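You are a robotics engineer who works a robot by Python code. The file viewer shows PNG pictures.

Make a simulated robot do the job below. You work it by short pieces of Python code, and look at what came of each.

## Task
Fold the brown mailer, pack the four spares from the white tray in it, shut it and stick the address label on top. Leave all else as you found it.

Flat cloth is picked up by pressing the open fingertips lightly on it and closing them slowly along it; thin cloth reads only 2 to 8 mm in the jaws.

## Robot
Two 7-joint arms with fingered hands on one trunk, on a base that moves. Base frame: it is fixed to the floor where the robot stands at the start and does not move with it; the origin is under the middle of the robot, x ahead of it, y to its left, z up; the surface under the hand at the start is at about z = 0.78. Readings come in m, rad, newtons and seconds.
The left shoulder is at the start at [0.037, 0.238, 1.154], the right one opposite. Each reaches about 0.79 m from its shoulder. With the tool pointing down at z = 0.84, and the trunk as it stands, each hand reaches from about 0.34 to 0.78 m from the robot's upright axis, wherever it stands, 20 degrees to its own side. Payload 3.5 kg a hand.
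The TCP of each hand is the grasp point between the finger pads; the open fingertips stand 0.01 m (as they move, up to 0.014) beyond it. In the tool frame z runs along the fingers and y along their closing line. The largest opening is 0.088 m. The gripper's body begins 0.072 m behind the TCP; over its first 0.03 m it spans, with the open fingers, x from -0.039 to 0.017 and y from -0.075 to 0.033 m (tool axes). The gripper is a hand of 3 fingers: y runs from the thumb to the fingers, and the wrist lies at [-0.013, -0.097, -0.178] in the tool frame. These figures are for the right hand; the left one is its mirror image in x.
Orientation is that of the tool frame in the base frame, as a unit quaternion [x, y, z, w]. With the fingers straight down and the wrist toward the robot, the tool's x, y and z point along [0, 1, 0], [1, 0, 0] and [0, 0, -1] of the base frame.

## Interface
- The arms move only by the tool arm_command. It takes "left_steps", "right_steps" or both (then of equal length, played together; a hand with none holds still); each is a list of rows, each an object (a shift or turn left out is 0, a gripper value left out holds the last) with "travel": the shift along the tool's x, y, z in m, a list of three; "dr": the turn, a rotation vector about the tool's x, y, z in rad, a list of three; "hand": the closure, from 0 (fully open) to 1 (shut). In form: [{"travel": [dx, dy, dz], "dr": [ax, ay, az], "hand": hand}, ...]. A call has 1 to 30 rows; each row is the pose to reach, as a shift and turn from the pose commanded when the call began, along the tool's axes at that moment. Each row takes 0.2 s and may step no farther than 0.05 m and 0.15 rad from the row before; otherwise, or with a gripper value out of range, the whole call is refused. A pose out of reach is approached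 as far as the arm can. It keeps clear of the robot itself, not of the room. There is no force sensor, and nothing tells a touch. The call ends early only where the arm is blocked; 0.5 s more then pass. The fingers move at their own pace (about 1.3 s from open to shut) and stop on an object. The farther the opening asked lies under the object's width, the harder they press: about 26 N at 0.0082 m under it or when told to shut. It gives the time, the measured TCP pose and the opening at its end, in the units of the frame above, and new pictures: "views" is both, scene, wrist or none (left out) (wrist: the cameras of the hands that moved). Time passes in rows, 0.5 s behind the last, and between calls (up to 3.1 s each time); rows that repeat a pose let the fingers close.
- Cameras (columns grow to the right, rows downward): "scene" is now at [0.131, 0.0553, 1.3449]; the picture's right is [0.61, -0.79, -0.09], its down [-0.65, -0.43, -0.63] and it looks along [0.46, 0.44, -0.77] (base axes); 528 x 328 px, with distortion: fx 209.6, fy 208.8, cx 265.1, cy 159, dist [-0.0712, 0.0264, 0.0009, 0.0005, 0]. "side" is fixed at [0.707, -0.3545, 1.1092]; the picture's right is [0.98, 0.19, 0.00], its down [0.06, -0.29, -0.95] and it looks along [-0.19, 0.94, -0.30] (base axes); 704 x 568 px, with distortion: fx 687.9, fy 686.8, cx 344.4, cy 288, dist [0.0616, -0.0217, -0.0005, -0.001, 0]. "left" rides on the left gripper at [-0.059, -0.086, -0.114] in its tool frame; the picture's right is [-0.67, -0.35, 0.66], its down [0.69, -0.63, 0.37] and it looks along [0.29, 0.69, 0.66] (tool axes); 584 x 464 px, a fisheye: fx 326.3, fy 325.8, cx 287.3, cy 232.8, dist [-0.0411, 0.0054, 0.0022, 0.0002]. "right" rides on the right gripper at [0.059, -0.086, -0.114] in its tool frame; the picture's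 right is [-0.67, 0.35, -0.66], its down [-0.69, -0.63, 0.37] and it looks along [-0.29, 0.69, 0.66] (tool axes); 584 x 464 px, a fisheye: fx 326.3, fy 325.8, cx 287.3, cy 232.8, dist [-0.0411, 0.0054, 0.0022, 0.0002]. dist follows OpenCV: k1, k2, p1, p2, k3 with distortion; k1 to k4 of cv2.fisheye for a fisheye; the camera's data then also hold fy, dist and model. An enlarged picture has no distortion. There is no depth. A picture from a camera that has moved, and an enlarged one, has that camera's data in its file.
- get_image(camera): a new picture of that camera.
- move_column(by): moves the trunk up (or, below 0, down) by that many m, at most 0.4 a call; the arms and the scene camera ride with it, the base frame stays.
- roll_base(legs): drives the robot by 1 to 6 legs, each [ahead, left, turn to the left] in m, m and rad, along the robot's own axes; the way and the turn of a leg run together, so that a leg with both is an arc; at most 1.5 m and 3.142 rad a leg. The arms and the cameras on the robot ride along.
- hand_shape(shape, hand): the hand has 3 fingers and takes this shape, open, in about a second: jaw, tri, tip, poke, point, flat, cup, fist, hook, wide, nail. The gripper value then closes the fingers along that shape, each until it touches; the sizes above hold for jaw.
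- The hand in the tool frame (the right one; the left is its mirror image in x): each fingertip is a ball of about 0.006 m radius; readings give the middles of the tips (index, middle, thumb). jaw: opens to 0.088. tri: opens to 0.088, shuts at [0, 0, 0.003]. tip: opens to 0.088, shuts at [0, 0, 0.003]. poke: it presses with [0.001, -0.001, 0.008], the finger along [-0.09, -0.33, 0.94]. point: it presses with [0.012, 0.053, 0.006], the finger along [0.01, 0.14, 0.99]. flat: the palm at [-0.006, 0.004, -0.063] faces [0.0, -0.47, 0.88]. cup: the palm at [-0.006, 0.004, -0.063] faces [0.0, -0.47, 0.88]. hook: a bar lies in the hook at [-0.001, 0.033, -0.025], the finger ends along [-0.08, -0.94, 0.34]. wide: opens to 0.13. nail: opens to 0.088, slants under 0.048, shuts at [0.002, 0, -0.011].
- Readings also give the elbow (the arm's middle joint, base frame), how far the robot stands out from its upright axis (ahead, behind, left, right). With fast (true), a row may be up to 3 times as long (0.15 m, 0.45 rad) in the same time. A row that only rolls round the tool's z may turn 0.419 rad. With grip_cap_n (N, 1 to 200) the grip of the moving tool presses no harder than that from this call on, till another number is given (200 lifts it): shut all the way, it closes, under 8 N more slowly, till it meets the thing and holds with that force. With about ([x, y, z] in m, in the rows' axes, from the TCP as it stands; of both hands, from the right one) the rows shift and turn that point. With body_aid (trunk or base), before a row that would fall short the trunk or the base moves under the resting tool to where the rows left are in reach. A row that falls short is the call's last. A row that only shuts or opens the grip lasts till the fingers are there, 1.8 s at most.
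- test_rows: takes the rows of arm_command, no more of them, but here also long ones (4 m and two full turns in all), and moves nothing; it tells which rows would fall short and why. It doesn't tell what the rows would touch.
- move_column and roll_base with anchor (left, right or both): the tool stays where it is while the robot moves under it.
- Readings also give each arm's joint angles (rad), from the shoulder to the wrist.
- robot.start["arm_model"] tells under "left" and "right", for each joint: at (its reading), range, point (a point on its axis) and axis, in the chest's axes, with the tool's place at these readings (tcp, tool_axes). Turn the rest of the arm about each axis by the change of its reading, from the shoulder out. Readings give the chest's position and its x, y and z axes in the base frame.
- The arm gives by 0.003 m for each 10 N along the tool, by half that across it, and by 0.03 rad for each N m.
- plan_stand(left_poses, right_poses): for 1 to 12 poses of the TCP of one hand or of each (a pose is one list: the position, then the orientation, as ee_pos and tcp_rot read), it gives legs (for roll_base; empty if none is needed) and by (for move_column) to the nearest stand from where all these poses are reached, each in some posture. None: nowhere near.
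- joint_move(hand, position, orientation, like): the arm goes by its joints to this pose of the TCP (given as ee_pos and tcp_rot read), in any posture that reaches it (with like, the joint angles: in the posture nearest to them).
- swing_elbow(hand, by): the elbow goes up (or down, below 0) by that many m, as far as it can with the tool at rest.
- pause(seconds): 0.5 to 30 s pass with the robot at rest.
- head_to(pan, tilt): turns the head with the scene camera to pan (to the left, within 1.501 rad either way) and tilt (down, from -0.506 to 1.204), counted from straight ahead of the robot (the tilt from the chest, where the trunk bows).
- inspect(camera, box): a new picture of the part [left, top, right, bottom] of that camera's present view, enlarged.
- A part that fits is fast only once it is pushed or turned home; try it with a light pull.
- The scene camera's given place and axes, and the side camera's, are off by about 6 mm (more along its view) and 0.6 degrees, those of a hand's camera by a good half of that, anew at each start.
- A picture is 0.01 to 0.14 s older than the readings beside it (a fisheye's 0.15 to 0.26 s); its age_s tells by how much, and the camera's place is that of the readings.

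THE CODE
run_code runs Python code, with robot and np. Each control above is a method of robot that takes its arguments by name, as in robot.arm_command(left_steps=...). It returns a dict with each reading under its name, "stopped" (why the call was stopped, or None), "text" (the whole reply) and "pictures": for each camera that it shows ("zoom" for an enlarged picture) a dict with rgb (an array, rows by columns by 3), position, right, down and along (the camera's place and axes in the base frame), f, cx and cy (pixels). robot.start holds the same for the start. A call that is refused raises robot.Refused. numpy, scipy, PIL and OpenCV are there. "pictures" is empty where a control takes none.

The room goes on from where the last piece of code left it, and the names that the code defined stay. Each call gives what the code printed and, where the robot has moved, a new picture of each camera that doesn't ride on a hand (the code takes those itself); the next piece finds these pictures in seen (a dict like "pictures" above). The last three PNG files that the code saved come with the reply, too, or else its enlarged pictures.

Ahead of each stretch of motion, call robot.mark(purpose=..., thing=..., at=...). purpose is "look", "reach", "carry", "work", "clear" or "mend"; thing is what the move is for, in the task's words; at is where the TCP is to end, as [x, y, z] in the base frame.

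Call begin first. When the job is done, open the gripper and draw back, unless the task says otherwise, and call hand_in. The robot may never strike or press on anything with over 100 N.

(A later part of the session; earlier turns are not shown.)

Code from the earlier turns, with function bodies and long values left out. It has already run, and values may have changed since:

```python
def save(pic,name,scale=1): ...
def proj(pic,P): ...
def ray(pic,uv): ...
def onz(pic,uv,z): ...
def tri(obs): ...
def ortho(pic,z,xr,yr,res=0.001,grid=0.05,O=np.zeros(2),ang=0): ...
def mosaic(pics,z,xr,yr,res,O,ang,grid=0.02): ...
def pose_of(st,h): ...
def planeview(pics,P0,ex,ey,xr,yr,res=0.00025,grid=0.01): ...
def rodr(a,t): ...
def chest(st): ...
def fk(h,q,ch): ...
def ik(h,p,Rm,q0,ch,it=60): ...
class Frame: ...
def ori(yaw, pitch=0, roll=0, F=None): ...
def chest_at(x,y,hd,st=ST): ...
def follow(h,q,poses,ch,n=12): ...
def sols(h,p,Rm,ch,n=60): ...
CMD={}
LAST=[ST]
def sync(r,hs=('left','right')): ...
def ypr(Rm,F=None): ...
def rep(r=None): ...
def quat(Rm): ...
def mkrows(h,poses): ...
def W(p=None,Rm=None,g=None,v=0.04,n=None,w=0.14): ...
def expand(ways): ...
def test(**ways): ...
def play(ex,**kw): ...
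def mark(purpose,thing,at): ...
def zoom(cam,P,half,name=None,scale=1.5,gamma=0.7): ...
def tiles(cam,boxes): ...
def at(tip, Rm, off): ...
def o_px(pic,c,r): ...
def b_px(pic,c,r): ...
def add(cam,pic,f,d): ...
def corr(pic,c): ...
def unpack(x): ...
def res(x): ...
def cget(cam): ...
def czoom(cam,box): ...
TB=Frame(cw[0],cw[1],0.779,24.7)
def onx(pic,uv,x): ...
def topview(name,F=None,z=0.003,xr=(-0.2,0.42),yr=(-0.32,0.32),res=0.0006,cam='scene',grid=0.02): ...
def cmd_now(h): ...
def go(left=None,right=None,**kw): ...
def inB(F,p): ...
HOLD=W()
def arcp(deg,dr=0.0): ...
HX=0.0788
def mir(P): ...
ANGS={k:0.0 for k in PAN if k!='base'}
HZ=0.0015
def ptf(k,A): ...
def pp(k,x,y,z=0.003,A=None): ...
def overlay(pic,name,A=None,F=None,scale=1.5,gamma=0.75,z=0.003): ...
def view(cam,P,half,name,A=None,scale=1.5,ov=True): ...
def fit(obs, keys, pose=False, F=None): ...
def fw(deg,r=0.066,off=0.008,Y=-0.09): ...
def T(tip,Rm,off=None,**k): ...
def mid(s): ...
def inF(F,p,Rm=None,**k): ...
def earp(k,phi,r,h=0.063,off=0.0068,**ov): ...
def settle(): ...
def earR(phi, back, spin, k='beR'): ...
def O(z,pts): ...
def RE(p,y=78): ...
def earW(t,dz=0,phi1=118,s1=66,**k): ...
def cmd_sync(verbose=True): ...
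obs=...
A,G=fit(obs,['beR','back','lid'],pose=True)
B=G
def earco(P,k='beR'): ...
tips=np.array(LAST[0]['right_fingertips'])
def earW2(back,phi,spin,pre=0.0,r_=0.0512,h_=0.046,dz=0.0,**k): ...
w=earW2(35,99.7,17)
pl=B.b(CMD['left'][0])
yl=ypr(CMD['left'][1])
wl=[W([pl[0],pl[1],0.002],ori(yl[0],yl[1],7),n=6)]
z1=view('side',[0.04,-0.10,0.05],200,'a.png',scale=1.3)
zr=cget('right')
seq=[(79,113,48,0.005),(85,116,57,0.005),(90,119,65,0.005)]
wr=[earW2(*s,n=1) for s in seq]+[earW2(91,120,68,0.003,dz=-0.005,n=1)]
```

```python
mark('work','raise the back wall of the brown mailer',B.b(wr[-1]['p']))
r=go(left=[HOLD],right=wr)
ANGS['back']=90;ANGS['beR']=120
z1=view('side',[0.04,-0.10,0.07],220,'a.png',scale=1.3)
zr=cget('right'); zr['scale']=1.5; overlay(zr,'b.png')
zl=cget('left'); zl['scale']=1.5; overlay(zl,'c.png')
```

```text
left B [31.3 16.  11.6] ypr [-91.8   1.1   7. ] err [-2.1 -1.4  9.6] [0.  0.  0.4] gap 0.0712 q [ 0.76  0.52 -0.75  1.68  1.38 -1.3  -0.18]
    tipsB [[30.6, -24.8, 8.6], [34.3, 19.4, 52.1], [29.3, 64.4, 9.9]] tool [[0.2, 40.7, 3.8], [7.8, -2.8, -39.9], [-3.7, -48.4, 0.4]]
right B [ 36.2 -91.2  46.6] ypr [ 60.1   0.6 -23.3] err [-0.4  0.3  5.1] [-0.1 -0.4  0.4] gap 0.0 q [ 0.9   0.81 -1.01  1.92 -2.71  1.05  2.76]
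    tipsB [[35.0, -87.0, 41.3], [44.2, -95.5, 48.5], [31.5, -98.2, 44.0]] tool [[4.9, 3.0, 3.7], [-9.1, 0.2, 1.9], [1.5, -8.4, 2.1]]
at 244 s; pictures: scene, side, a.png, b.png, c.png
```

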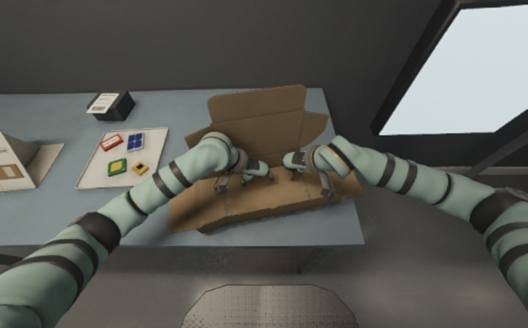

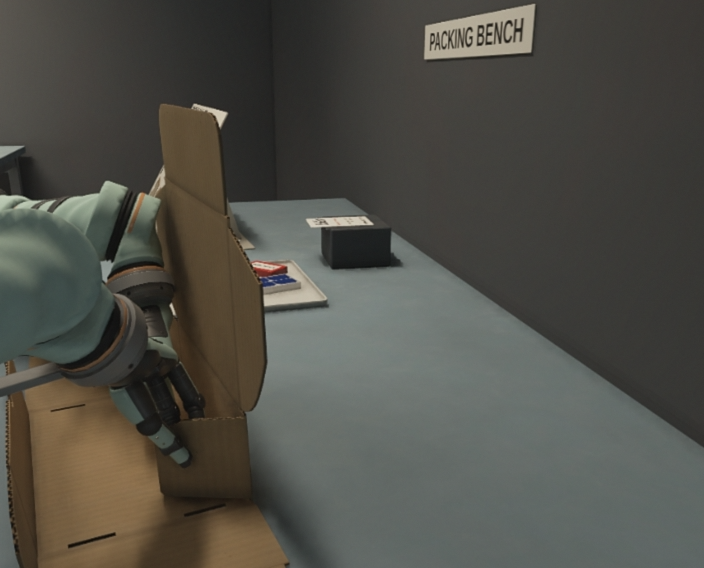

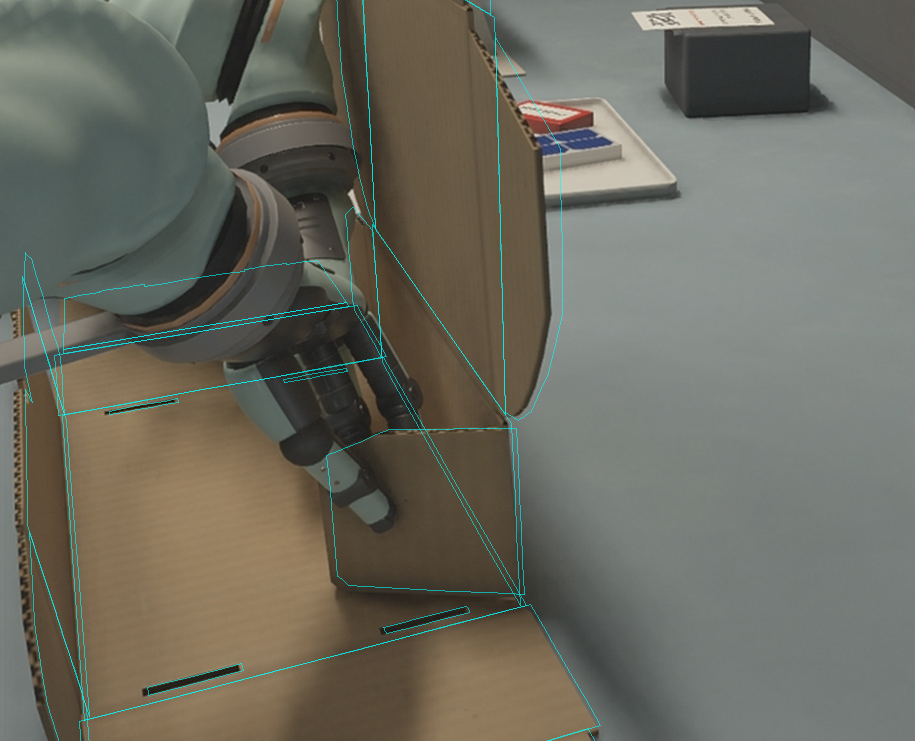

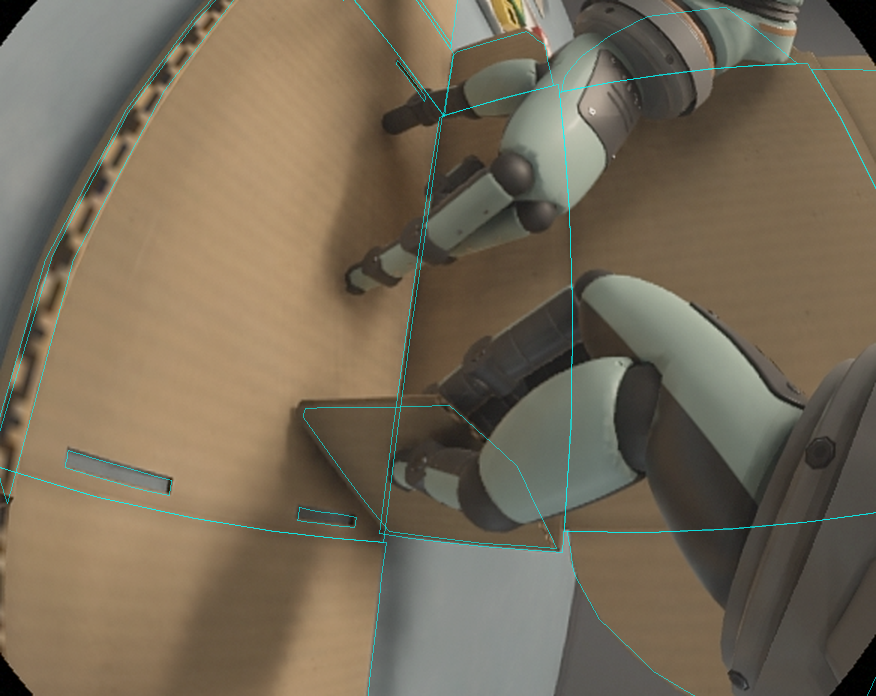

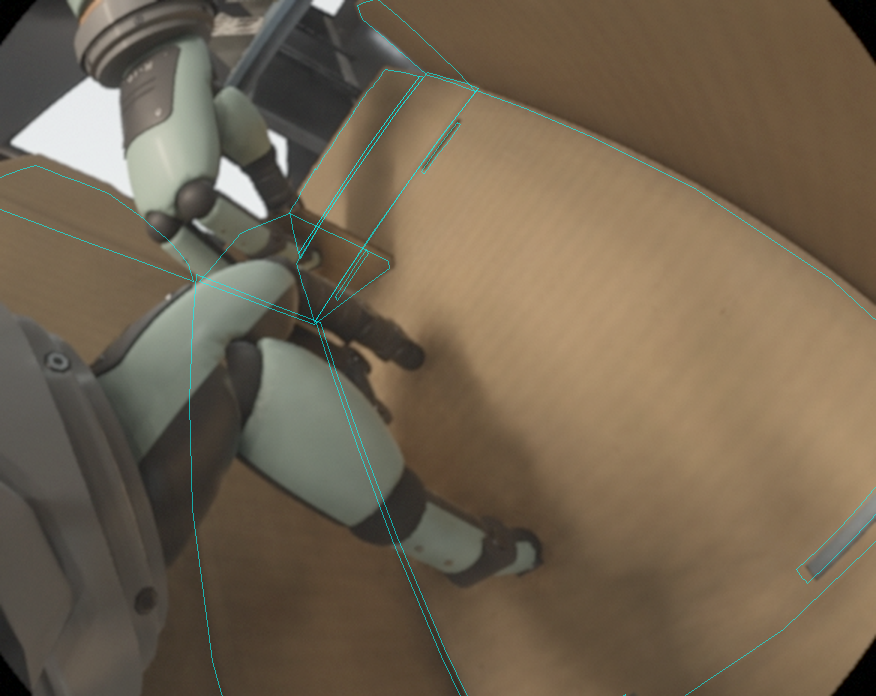

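```python
obs=O(z1,[(467,606,'base',0.058,-0.1144),(380,628,'base',0.026,-0.1144),(239,664,'base',-0.026,-0.1144),(142,690,'base',-0.058,-0.1144),(599,726,'sR',0.0805,-0.2),(537,147,'dR',0.2803,-0.1804),(546,314,'dR',0.2244,-0.1804),(105,411,'base',-0.058,0.1184)])
A,G=fit(obs,['back','lid'],pose=True)
B=G; ANGS['back']=92; ANGS['lid']=float(A['back']+A['lid']-92); ANGS['front']=82
IL=np.array([-0.003,0.047,0.002])
def I(tip,Rm,**k): return T(tip,Rm,off=IL,**k)
wa=[I([0.022,-0.015,0.028],ori(-92,4,7),v=0.02),I([0.012,0.06,0.036],ori(-92,6,7)),I([0.015,0.18,0.036],ori(-94,8,4)),I([0.04,0.216,0.035],ori(-96,8,0)),I([0.078,0.216,0.034],ori(-98,8,0),v=0.03),I([0.096,0.20,0.033],ori(-98,8,0),v=0.02),I([0.093,0.181,0.033],ori(-98,8,0),v=0.02)]
wb=[I(earp('beL',a,0.060,0.031,0.007),ori(y,8,0),v=0.018) for a,y in ((10,-97),(25,-95),(42,-92),(60,-89),(78,-86),(95,-82),(112,-78),(128,-74),(142,-70),(154,-66))]
print([np.round(earp('beL',a,0.060,0.031,0.007),3) for a in (0,90,154)])
test(left=wa+wb[:8])
test(left=[wa[-1]|{'v':1,'w':2}]+wb)
```

```text
fit {'back': np.float64(91.6), 'lid': np.float64(-0.7)} pose [-1.4  0.5  0.2] res [-2.1  0.   1.2 -0.5 -0.6  0.3  1.6 -1.1 -0.9 -1.4  0.5  2.8  0.4  2.1
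 -0.3  0.6]
[array([0.086, 0.18 , 0.033]), array([0.018, 0.128, 0.03 ]), array([0.044, 0.07 , 0.031])]
TEST rows 28 every row is in reach
left fingertips at the last pose, as now bent (base frame): [[0.373, 0.249, 0.807], [0.338, 0.286, 0.844], [0.301, 0.301, 0.798]]
TEST rows 17 every row is in reach
left fingertips at the last pose, as now bent (base frame): [[0.399, 0.244, 0.808], [0.36, 0.275, 0.845], [0.321, 0.285, 0.798]]
at 246 s; pictures: scene, side
```

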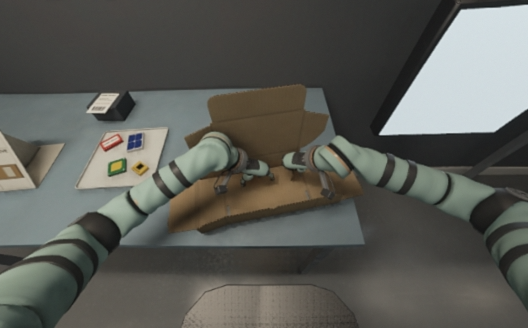

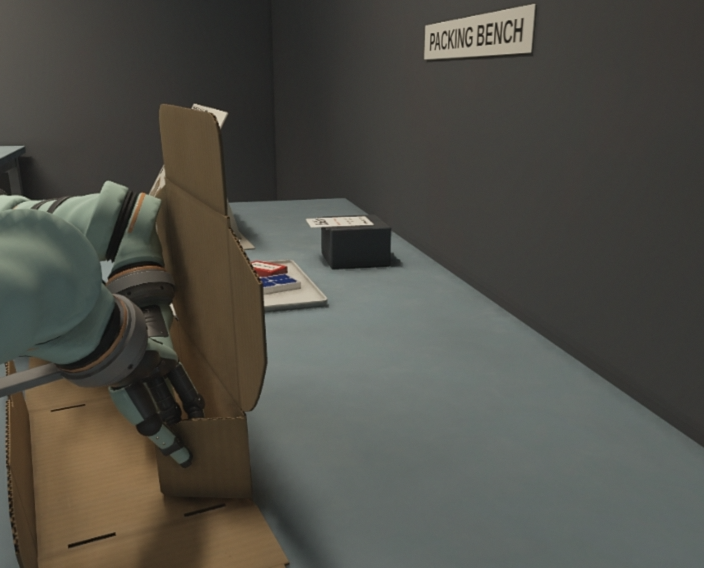

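```python
pr=B.b(CMD['right'][0]); Rr=CMD['right'][1]
mark('reach','left back ear of the brown mailer',B.b(wa[-1]['p']))
r=go(left=wa,right=[W(pr+[0,0,-0.002],Rr,n=2)])
zl=cget('left'); zl['scale']=1.5; overlay(zl,'c.png')
zr=cget('right'); zr['scale']=1.5; overlay(zr,'b.png')
```

```text
left B [101.  226.6  27.7] ypr [-97.9   7.8   0. ] err [-1.5 -0.4 -0.7] [ 0.2 -0.1  0.1] gap 0.0829 q [ 0.67  0.91 -0.52  1.41  2.19 -1.49 -0.83]
    tipsB [[94.1, 178.1, 32.5], [109.8, 233.6, 66.9], [108.0, 275.8, 19.1]] tool [[-0.2, 49.1, 1.9], [7.8, -2.8, -39.9], [0.2, -50.4, 1.8]]
right B [ 38.9 -90.2  43.6] ypr [ 59.9   0.5 -23.1] err [1.2 1.9 4.1] [-0.1 -0.2  0.3] gap 0.0 q [ 0.89  0.81 -1.    1.92 -2.72  1.05  2.76]
    tipsB [[38.0, -86.5, 40.2], [46.9, -94.6, 45.4], [35.7, -97.2, 42.3]] tool [[3.8, 2.7, 2.1], [-9.1, 0.2, 1.9], [-0.1, -7.7, 1.4]]
at 250 s; pictures: scene, side, c.png, b.png
```

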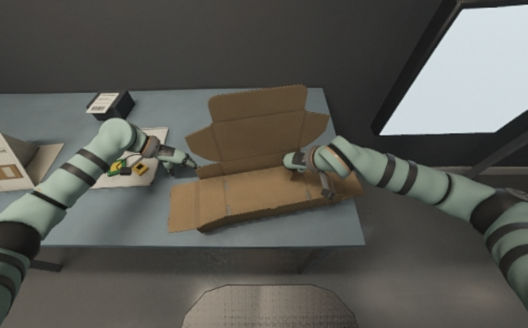

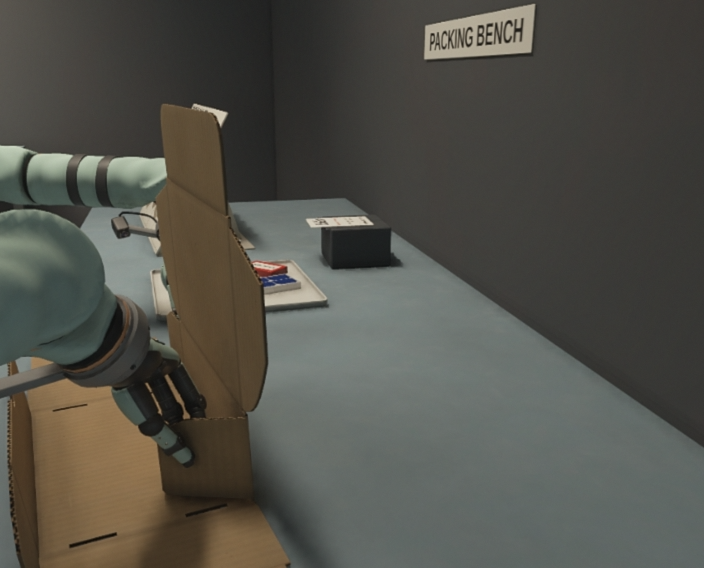

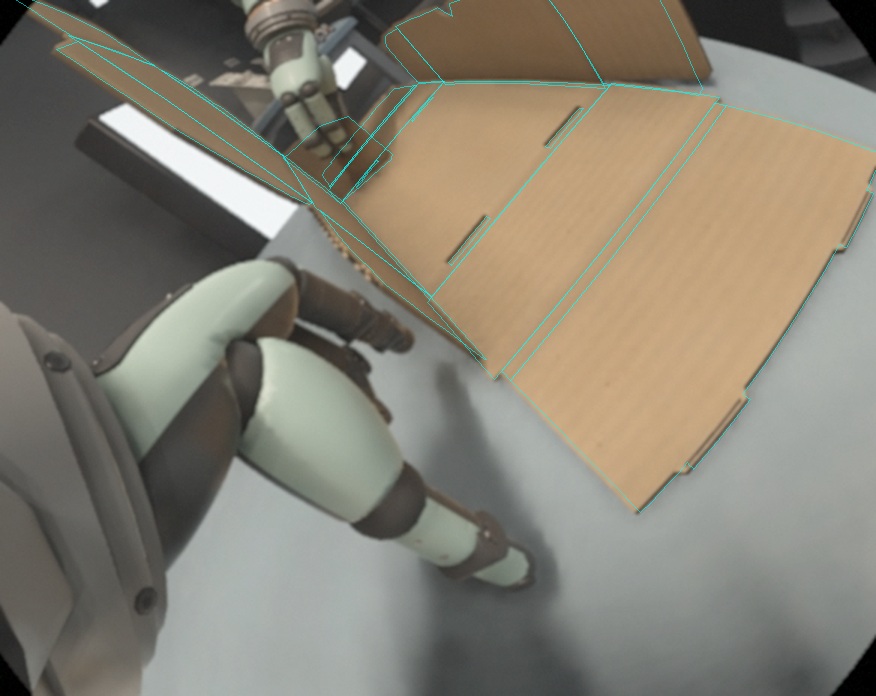

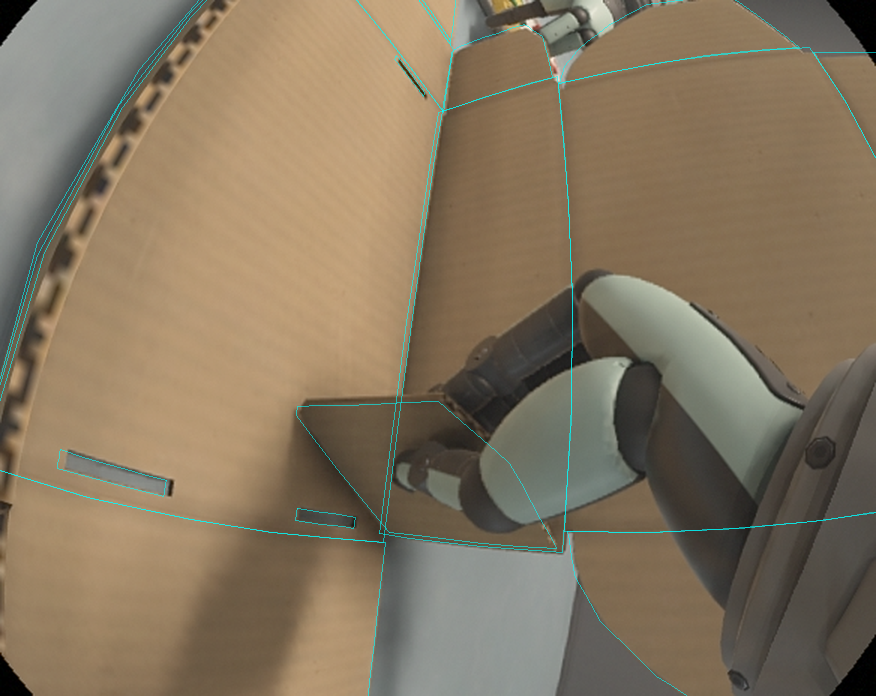

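```python
IL=np.array([-0.0005,0.049,0.002])
wb=[I(earp('beL',a,0.060,0.031,0.0065),ori(y,8,0),v=0.014) for a,y in ((10,-97),(25,-95),(42,-92),(60,-89),(78,-86),(95,-82),(112,-78),(128,-74),(142,-70),(154,-66))]
mark('work','fold the left back ear of the brown mailer',B.b(wb[-1]['p']))
r=go(left=wb,right=[HOLD])
ANGS['beL']=154
zl=cget('left'); zl['scale']=1.5; overlay(zl,'c.png')
zr=cget('right'); zr['scale']=1.5; overlay(zr,'b.png')
```

```text
left B [ 26.2 112.5  25.9] ypr [-66.2   7.7   0.1] err [ 1.4 -1.9 -0.6] [ 0.3  0.1 -0.2] gap 0.0829 q [ 0.47  0.76 -0.57  2.    1.23 -1.14  0.19]
    tipsB [[47.7, 64.3, 32.9], [30.0, 123.1, 65.1], [6.3, 158.1, 17.4]] tool [[0.2, 53.2, 0.1], [7.8, -2.8, -39.9], [0.2, -50.4, 1.8]]
right B [ 37.4 -91.5  43.4] ypr [ 59.7   0.7 -23.1] err [-0.3  0.6  3.9] [-0.  -0.3  0.1] gap 0.0 q [ 0.89  0.81 -1.    1.92 -2.72  1.05  2.76]
    tipsB [[36.5, -87.7, 40.0], [45.4, -95.9, 45.2], [34.1, -97.4, 42.2]] tool [[3.8, 2.7, 2.1], [-9.1, 0.2, 1.9], [0.4, -6.8, 1.1]]
at 254 s; pictures: scene, side, c.png, b.png
```

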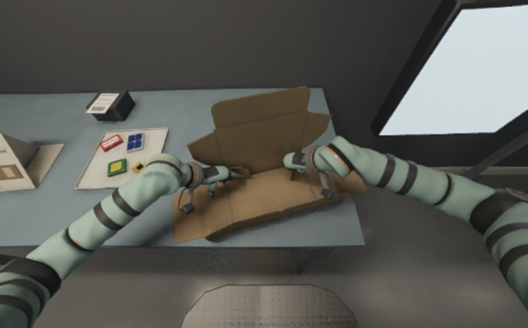

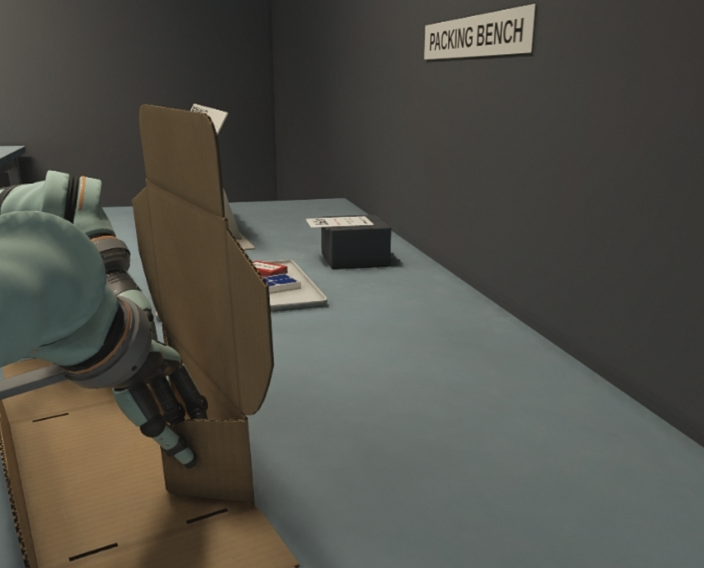

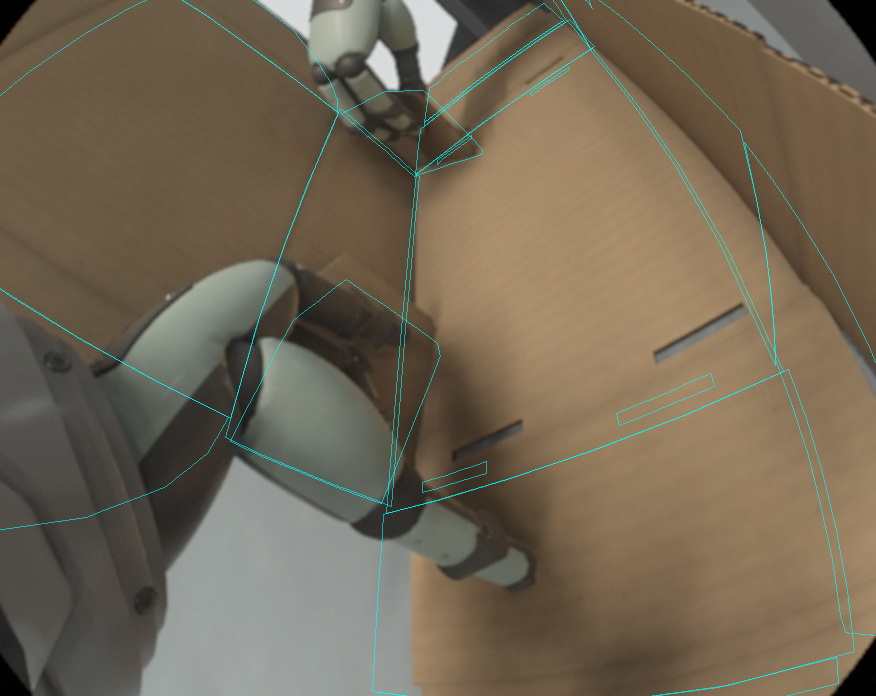

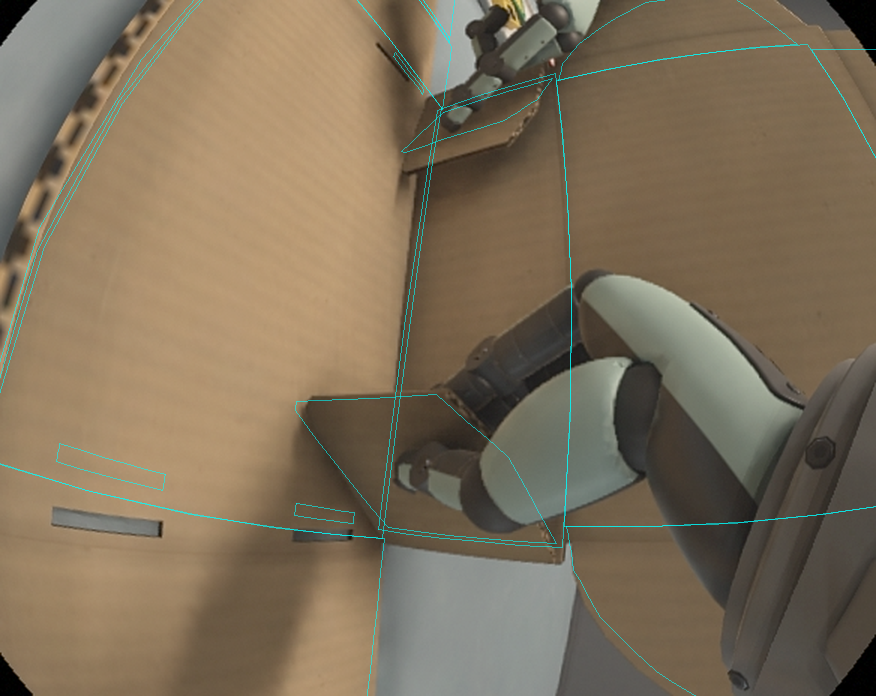

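```python
z1=view('side',[0.0,-0.06,0.06],250,'a.png',scale=1.5)
z2=view('right',[0.04,0.08,0.03],90,'b.png',scale=1.7)
```

```text
at 254 s; pictures: a.png, b.png
```

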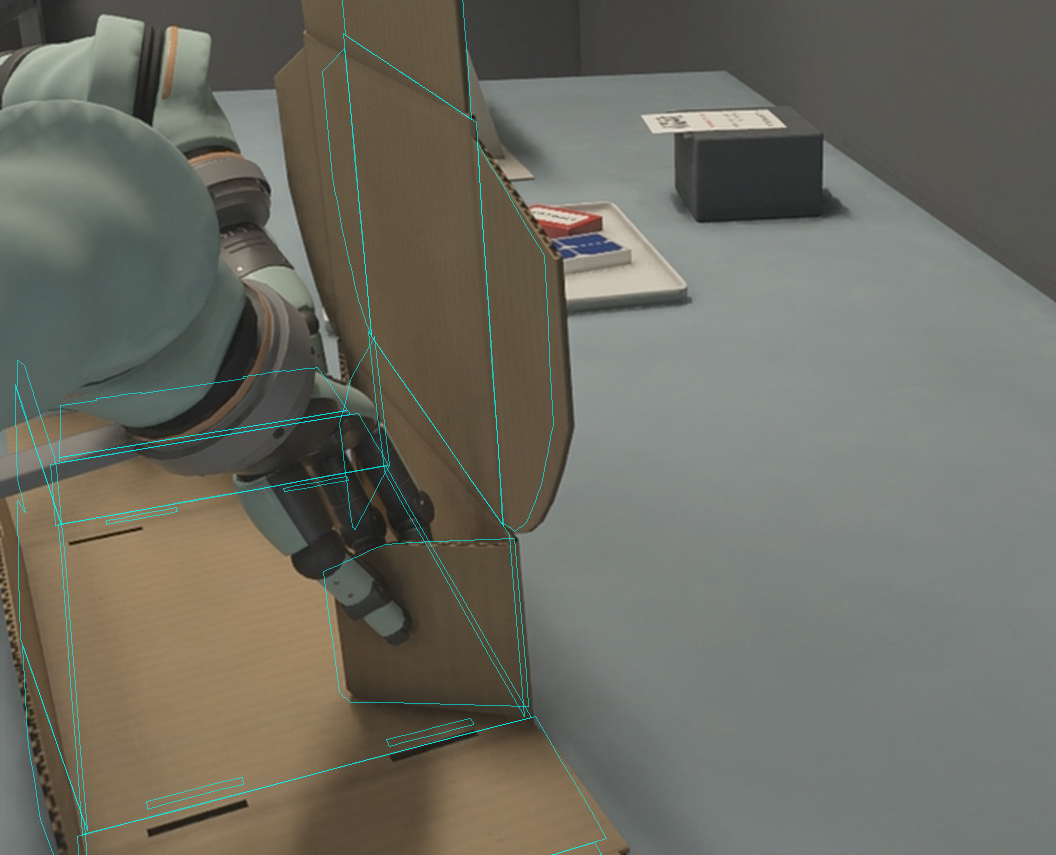

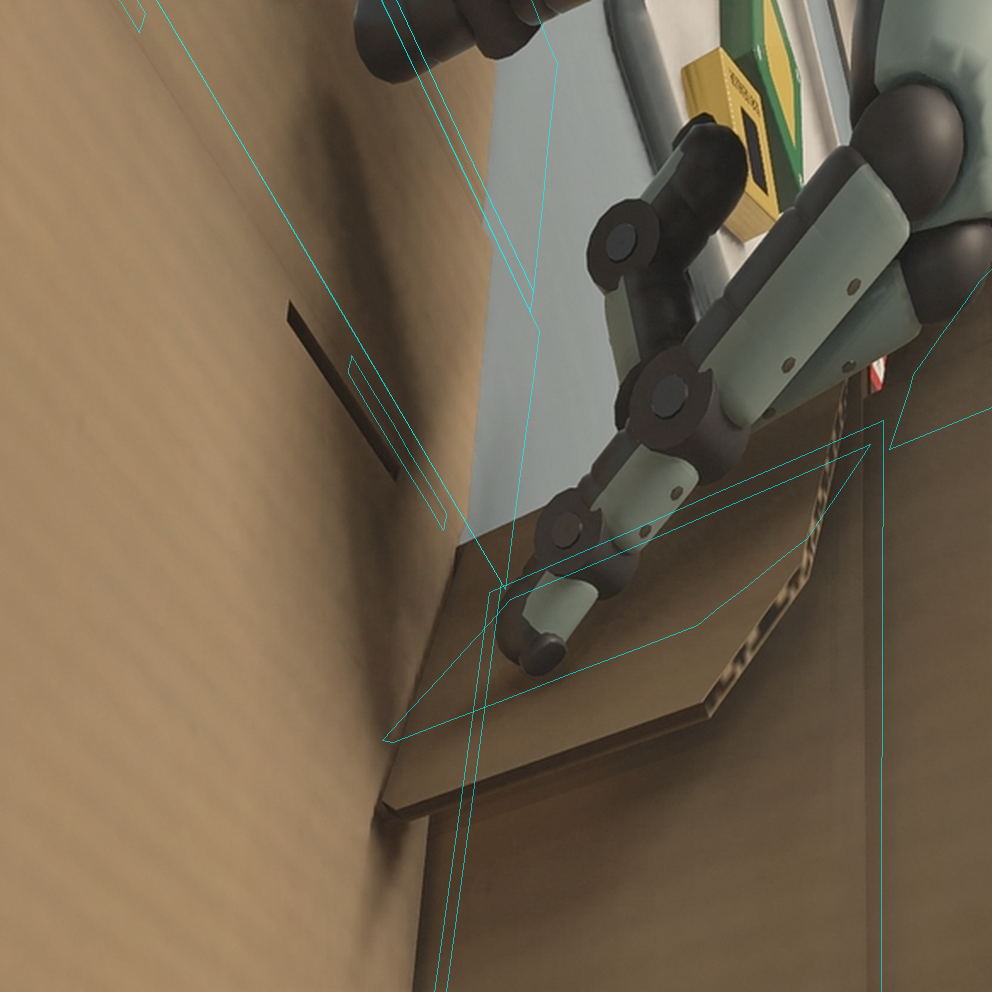

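```python
obs=O(z1,[(388,757,'base',0.026,-0.1144),(245,800,'base',-0.026,-0.1144),(146,830,'base',-0.058,-0.1144),(68,542,'base',-0.058,0.1184),(142,527,'base',-0.026,0.1184),(629,850,'sR',0.0805,-0.2),(558,259,'dR',0.2803,-0.1804),(569,426,'dR',0.2244,-0.1804),(275,76,'dL',0.2803,0.1804)])
obs+=O(z2,[(290,301,'base',0.026,0.1184),(704,702,'beL',0.139,0.1942,0.0),(398,809,'beL',0.086,0.1942,0.0),(803,572,'beL',0.151,0.169,0.0)])
A,G=fit(obs,['back','lid','beL'],pose=True)
B=G; ANGS.update({k:float(A[k]) for k in ('back','lid','beL')})
print(np.round(TB.b(B.o),4), B.deg-TB.deg); rep()
```

```text
fit {'back': np.float64(90.4), 'lid': np.float64(2.3), 'beL': np.float64(167.5)} pose [ -8.7 -11.6   3.9] res [ 1.6 -1.3 -0.4 -0.3  0.9 -0.5  1.4 -0.1 -0.  -0.3 -1.9 -3.6 -1.3  1.5
  0.7  2.9  2.7  1.1 -3.5  1.3  2.3  2.3 -2.1  0.   0.3 -3.2]
[0.1547 0.2422 0.    ] 15.245465676141922
left B [ 43.2 121.5  25.9] ypr [-70.1   7.7   0.1] err [ 1.2 -1.9 -0.6] [ 0.3  0.  -0.2] gap 0.0829 q [ 0.47  0.76 -0.57  2.    1.23 -1.14  0.19]
    tipsB [[61.4, 71.9, 32.9], [47.8, 131.7, 65.1], [26.5, 168.3, 17.4]] tool [[0.2, 53.2, 0.1], [7.8, -2.8, -39.9], [0.2, -50.4, 1.8]]
right B [ 40.6 -82.8  43.4] ypr [ 55.8   0.7 -23.1] err [-0.2  0.7  3.9] [-0.  -0.3  0.1] gap 0.0 q [ 0.89  0.81 -1.    1.92 -2.72  1.05  2.76]
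    tipsB [[39.9, -79.0, 40.0], [48.2, -87.7, 45.2], [36.8, -88.5, 42.2]] tool [[3.8, 2.7, 2.1], [-9.1, 0.2, 1.9], [0.4, -6.8, 1.1]]
at 254 s; pictures: none, as the robot has not moved
```

```python
wa=[I(earp('beL',a,r_,0.030,0.007),ori(y,7,0),v=0.025) for a,r_,y in ((148,.056,-72),(125,.058,-76),(102,.06,-80),(85,.062,-84))]
wa+=[I([-0.02,0.19,0.03],ori(-86,5,0)),I([-0.06,0.216,0.027],ori(-88,4,0)),I([-0.095,0.215,0.025],ori(-88,3,0),v=0.03),I([-0.108,0.198,0.024],ori(-88,3,0),v=0.02),I([-0.103,0.178,0.024],ori(-88,3,0),v=0.02)]
ANGS['front']=82
wb=[I(earp('feL',a,0.055,0.022,0.0065),ori(y,3,0),v=0.014) for a,y in ((5,-88),(22,-87),(42,-86),(60,-85),(78,-85),(95,-86),(112,-88),(128,-91),(142,-94),(152,-97))]
print([np.round(earp('feL',a,0.055,0.022,0.0065),3) for a in (0,90,152)])
test(left=wa+wb)
```

```text
[array([-0.09 ,  0.175,  0.022]), array([-0.027,  0.128,  0.031]), array([-0.049,  0.075,  0.028])]
TEST rows 32 every row is in reach
left fingertips at the last pose, as now bent (base frame): [[0.325, 0.165, 0.809], [0.299, 0.217, 0.846], [0.269, 0.251, 0.803]]
at 254 s; pictures: scene, side
```

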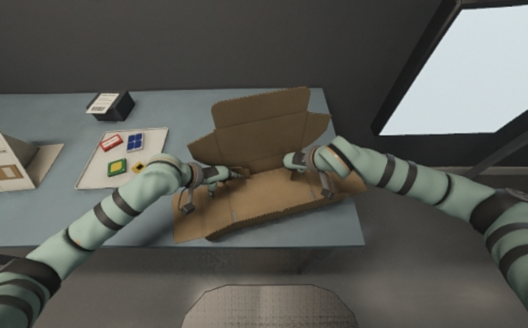

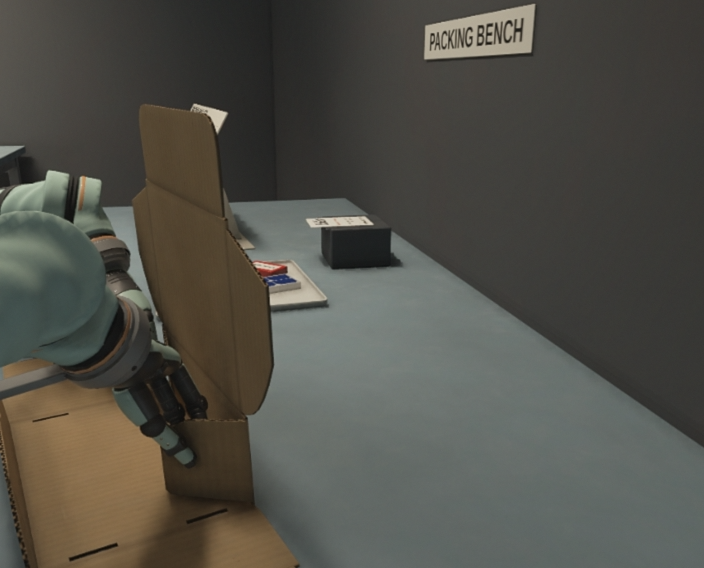

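```python
mark('reach','left front ear of the brown mailer',B.b(wa[-1]['p']))
r=go(left=wa,right=[HOLD])
ANGS['beL']=94
zl=cget('left'); zl['scale']=1.5; overlay(zl,'c.png')
zr=cget('right'); zr['scale']=1.5; overlay(zr,'b.png')
```

```text
left B [-104.2  226.5   24.3] ypr [-87.8   3.    0.2] err [ 0.  -0.5  0.9] [-0.  -0.2  0.2] gap 0.0831 q [ 0.04  1.12 -0.48  2.41  1.39 -1.06 -0.12]
    tipsB [[-102.5, 177.4, 24.4], [-96.7, 231.7, 64.0], [-105.9, 276.7, 19.8]] tool [[-0.2, 49.1, 2.5], [7.8, -2.8, -39.9], [0.2, -50.4, 1.8]]
right B [ 40.5 -82.7  43.3] ypr [ 55.9   0.6 -23. ] err [-0.3  0.7  3.8] [-0.1 -0.1  0.2] gap 0.0 q [ 0.89  0.81 -1.    1.92 -2.72  1.05  2.76]
    tipsB [[39.8, -79.0, 39.9], [48.2, -87.7, 45.1], [36.8, -88.4, 42.1]] tool [[3.8, 2.7, 2.1], [-9.1, 0.2, 1.9], [0.4, -6.8, 1.1]]
at 257 s; pictures: scene, side, c.png, b.png
```

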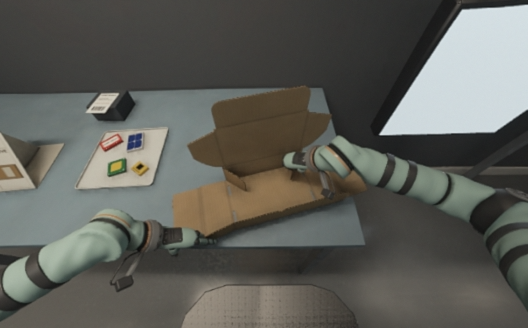

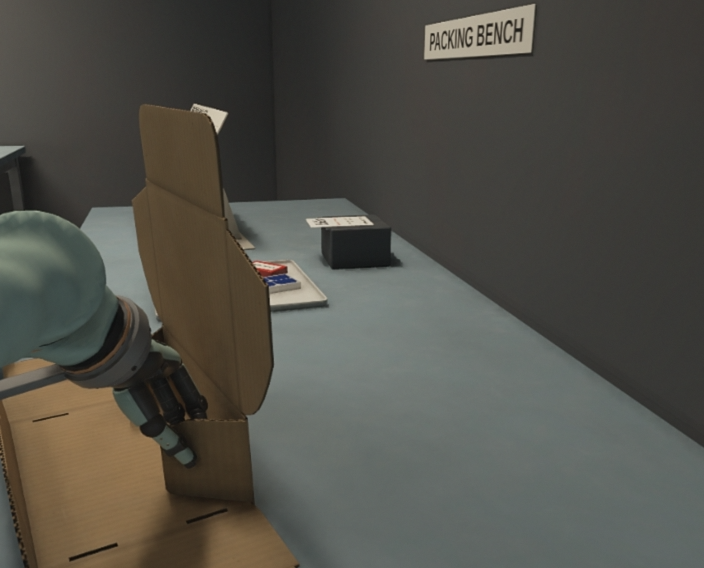

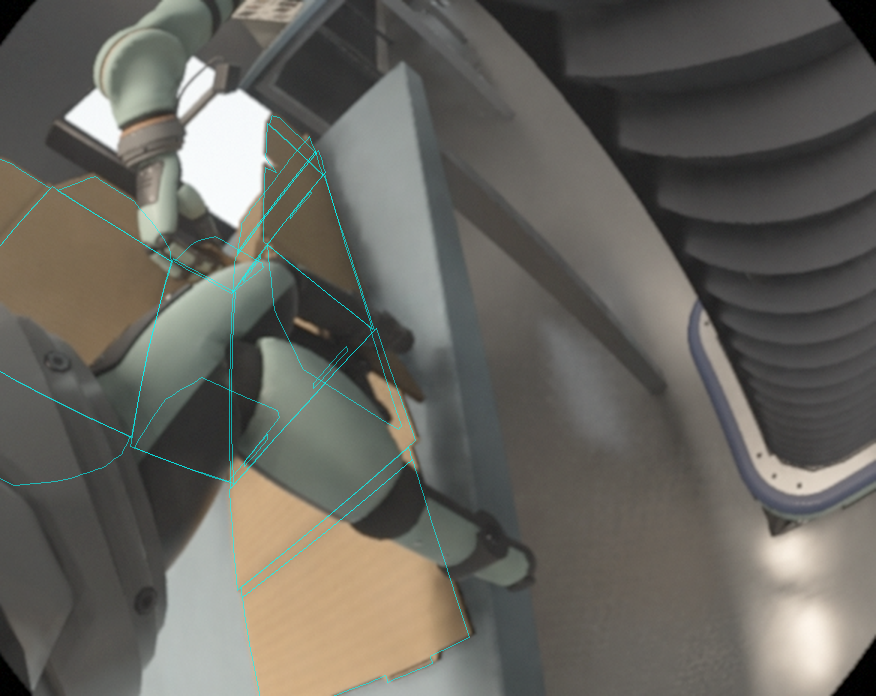

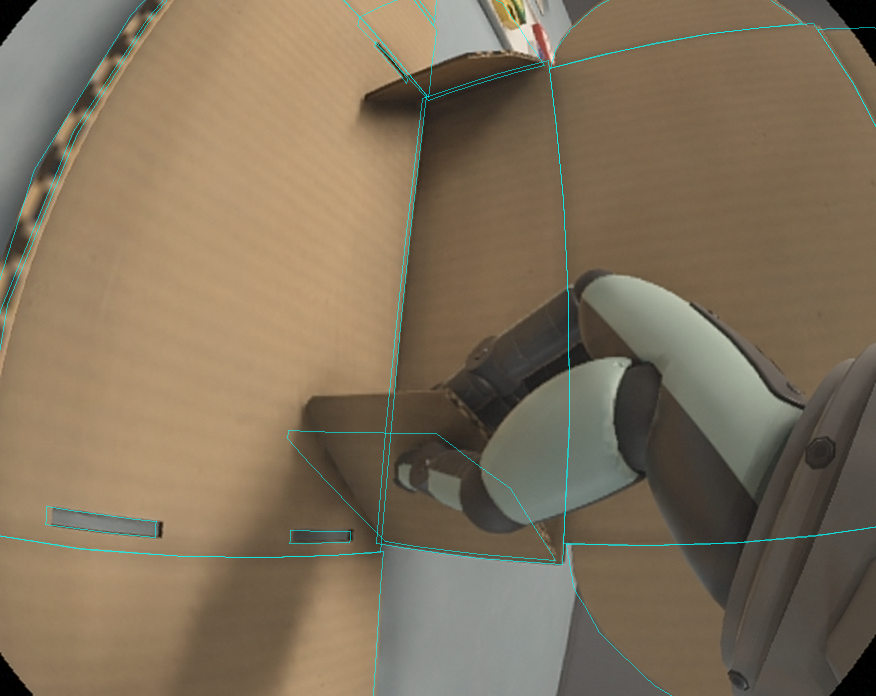

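```python
ANGS['beL']=140; ANGS['beR']=129
wb=[I(earp('feL',a,0.055,0.019,0.0065),ori(y,3,0),v=0.014) for a,y in ((5,-88),(22,-87),(42,-86),(60,-85),(78,-85),(95,-86),(108,-88))]
mark('work','fold the left front ear of the brown mailer',B.b(wb[-1]['p']))
r=go(left=wb,right=[HOLD])
ANGS['feL']=108
zl=cget('left'); zl['scale']=1.5; overlay(zl,'c.png')
z1=view('side',[0.0,-0.03,0.06],250,'a.png',scale=1.5)
z3=view('scene',[-0.02,0.06,0.03],90,'b.png',scale=2)
```

```text
left B [-28.2 158.3  27.2] ypr [-87.9   2.8   0. ] err [ 0.2 -1.3 -0.2] [ 0.2 -0.   0.1] gap 0.0828 q [ 0.42  0.93 -0.62  2.16  1.46 -1.21 -0.02]
    tipsB [[-25.3, 107.5, 28.2], [-20.6, 163.4, 66.9], [-29.8, 208.5, 22.9]] tool [[1.0, 50.9, 1.5], [7.8, -2.8, -39.9], [0.2, -50.4, 1.8]]
right B [ 40.6 -82.7  43.2] ypr [ 55.8   0.7 -23. ] err [-0.3  0.8  3.7] [ 0.  -0.2  0.1] gap 0.0 q [ 0.89  0.81 -1.    1.92 -2.72  1.05  2.76]
    tipsB [[39.9, -78.9, 39.8], [48.2, -87.6, 45.0], [36.8, -88.3, 42.0]] tool [[3.8, 2.7, 2.1], [-9.1, 0.2, 1.9], [0.4, -6.8, 1.1]]
at 261 s; pictures: scene, side, c.png, a.png, b.png
```

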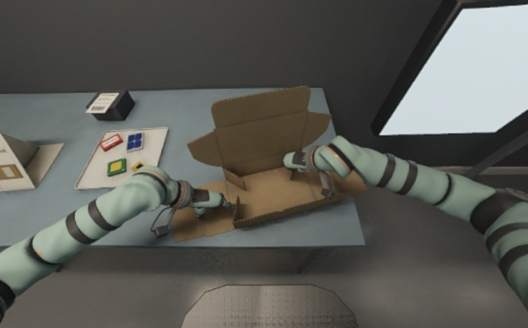

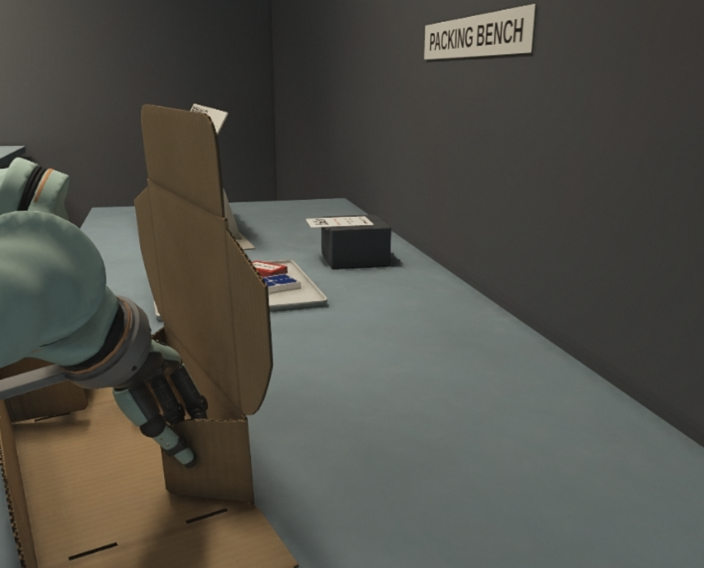

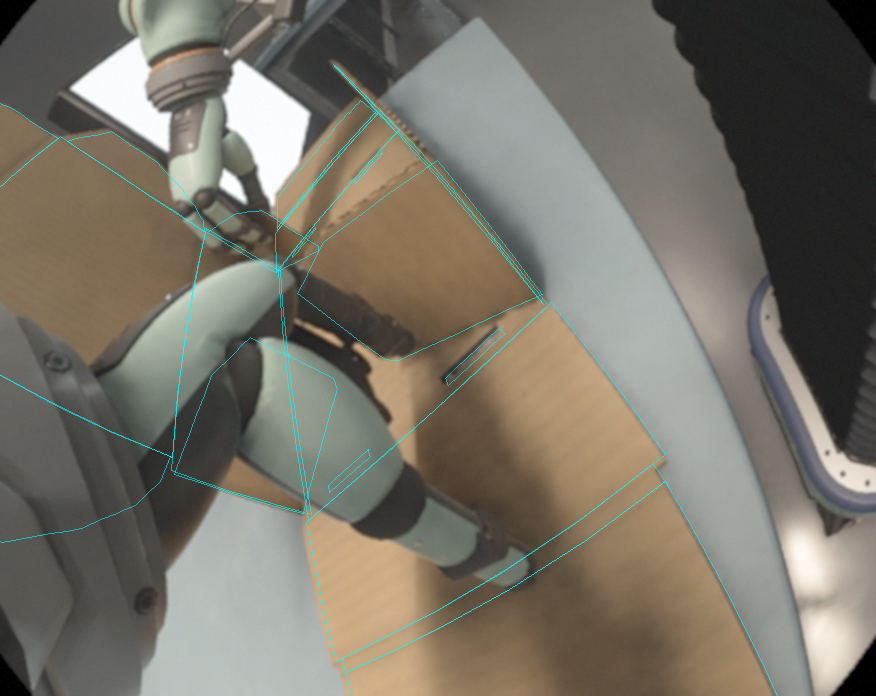

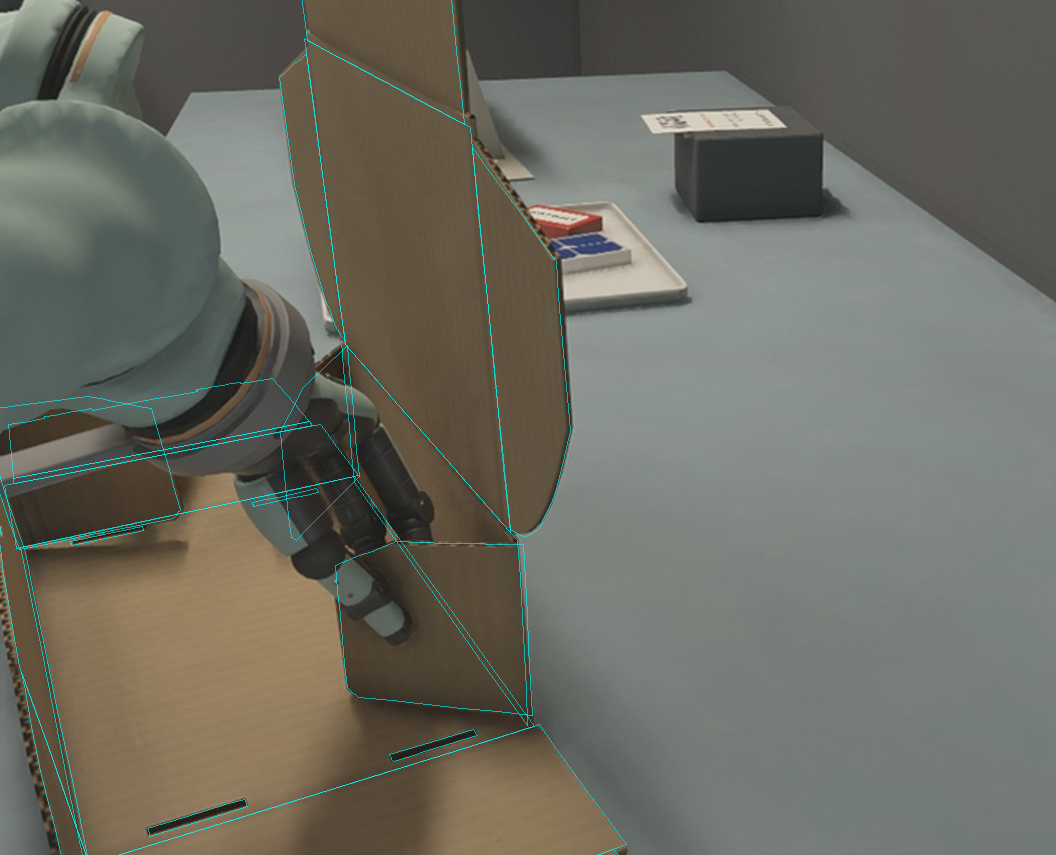

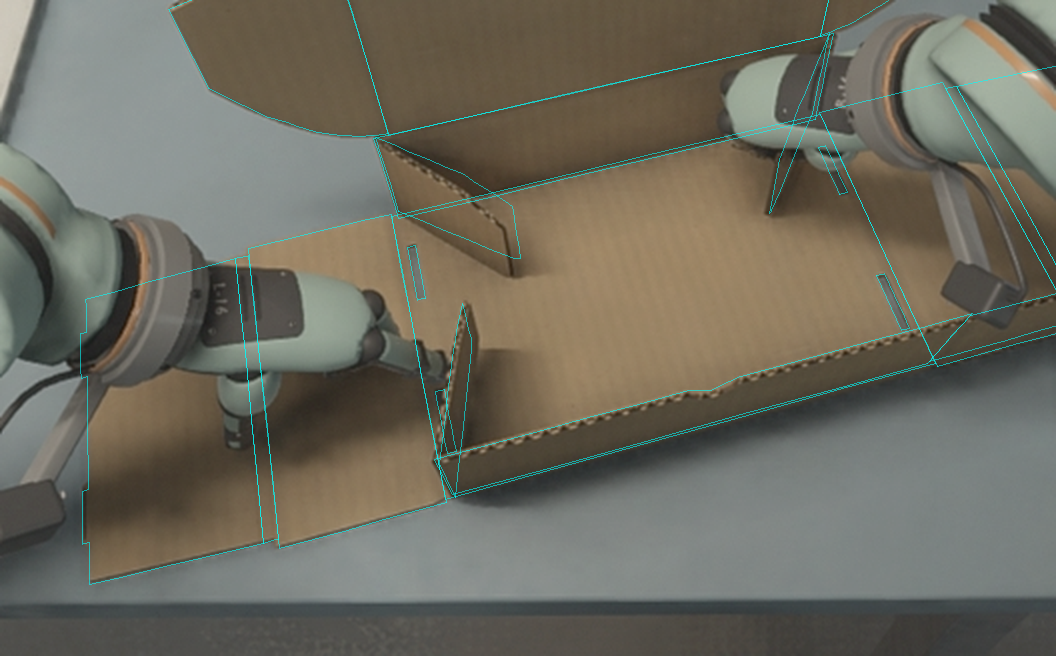

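```python
wb=[I(earp('feL',a,0.055,0.019,0.0065),ori(y,3,0),n=1) for a,y in ((120,-90),(131,-92),(141,-94),(149,-96))]
d=B.R.T@(TB.R@np.array([-0.028,0,0])); print(d)
pe=earp('feL',149,0.055,0.019,0.0065)
pr=B.b(CMD['right'][0]); Rr=CMD['right'][1]
up=np.array([0.002,0,0.005])
wl2=[I(pe+d*f,ori(-96,3,0),n=1) for f in (0.1,0.3,0.55,0.8,0.95,1.0)]
wr=[W(pr,Rr,n=4)]+[W(pr+up*min(1,f*4)+d*f,Rr,n=1) for f in (0.1,0.3,0.55,0.8,0.95,1.0)]
test(left=wb+wl2,right=wr)
mark('work','fold the left front ear and draw the brown mailer to the bench edge',B.b(wl2[-1]['p']))
r=go(left=wb+wl2,right=wr)
Bold=B; B=Frame(*(B.w(d)),B.deg)
ANGS['feL']=150;ANGS['beL']=95;ANGS['back']=88
z1=view('side',[0.02,-0.03,0.06],250,'a.png',scale=1.5)
z3=view('scene',[-0.02,0.06,0.03],95,'b.png',scale=2)
zl=cget('left'); zl['scale']=1.5; overlay(zl,'c.png')
```

```text
[-0.02701463  0.00736274  0.        ]
TEST rows 13 every row is in reach
left fingertips at the last pose, as now bent (base frame): [[0.297, 0.159, 0.804], [0.273, 0.208, 0.844], [0.243, 0.241, 0.8]]
right fingertips at the last pose, as now bent (base frame): [[0.466, 0.095, 0.82], [0.478, 0.096, 0.825], [0.47, 0.087, 0.822]]
left B [-67.1 132.1  25.6] ypr [-95.6   3.1  -0. ] err [ 0.9 -1.   1. ] [-0.1  0.   0.4] gap 0.0771 q [ 0.45  0.86 -0.7   2.21  1.45 -1.26 -0.03]
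    tipsB [[-71.1, 80.4, 27.8], [-59.5, 136.3, 64.2], [-62.0, 182.0, 21.1]] tool [[1.1, 51.9, 0.6], [7.1, -2.8, -38.8], [0.2, -50.4, 1.8]]
right B [ 16.9 -75.   46.1] ypr [ 56.    0.5 -22.9] err [1.1 1.1 1.6] [-0.  -0.   0.3] gap 0.0 q [ 0.81  0.81 -0.95  2.02 -2.8   1.14  2.75]
    tipsB [[16.2, -71.2, 42.7], [24.9, -79.7, 46.8], [13.1, -81.2, 46.0]] tool [[3.8, 2.7, 2.1], [-8.8, 0.5, 3.0], [-0.3, -7.3, 0.2]]
at 264 s; pictures: scene, side, a.png, b.png, c.png
```

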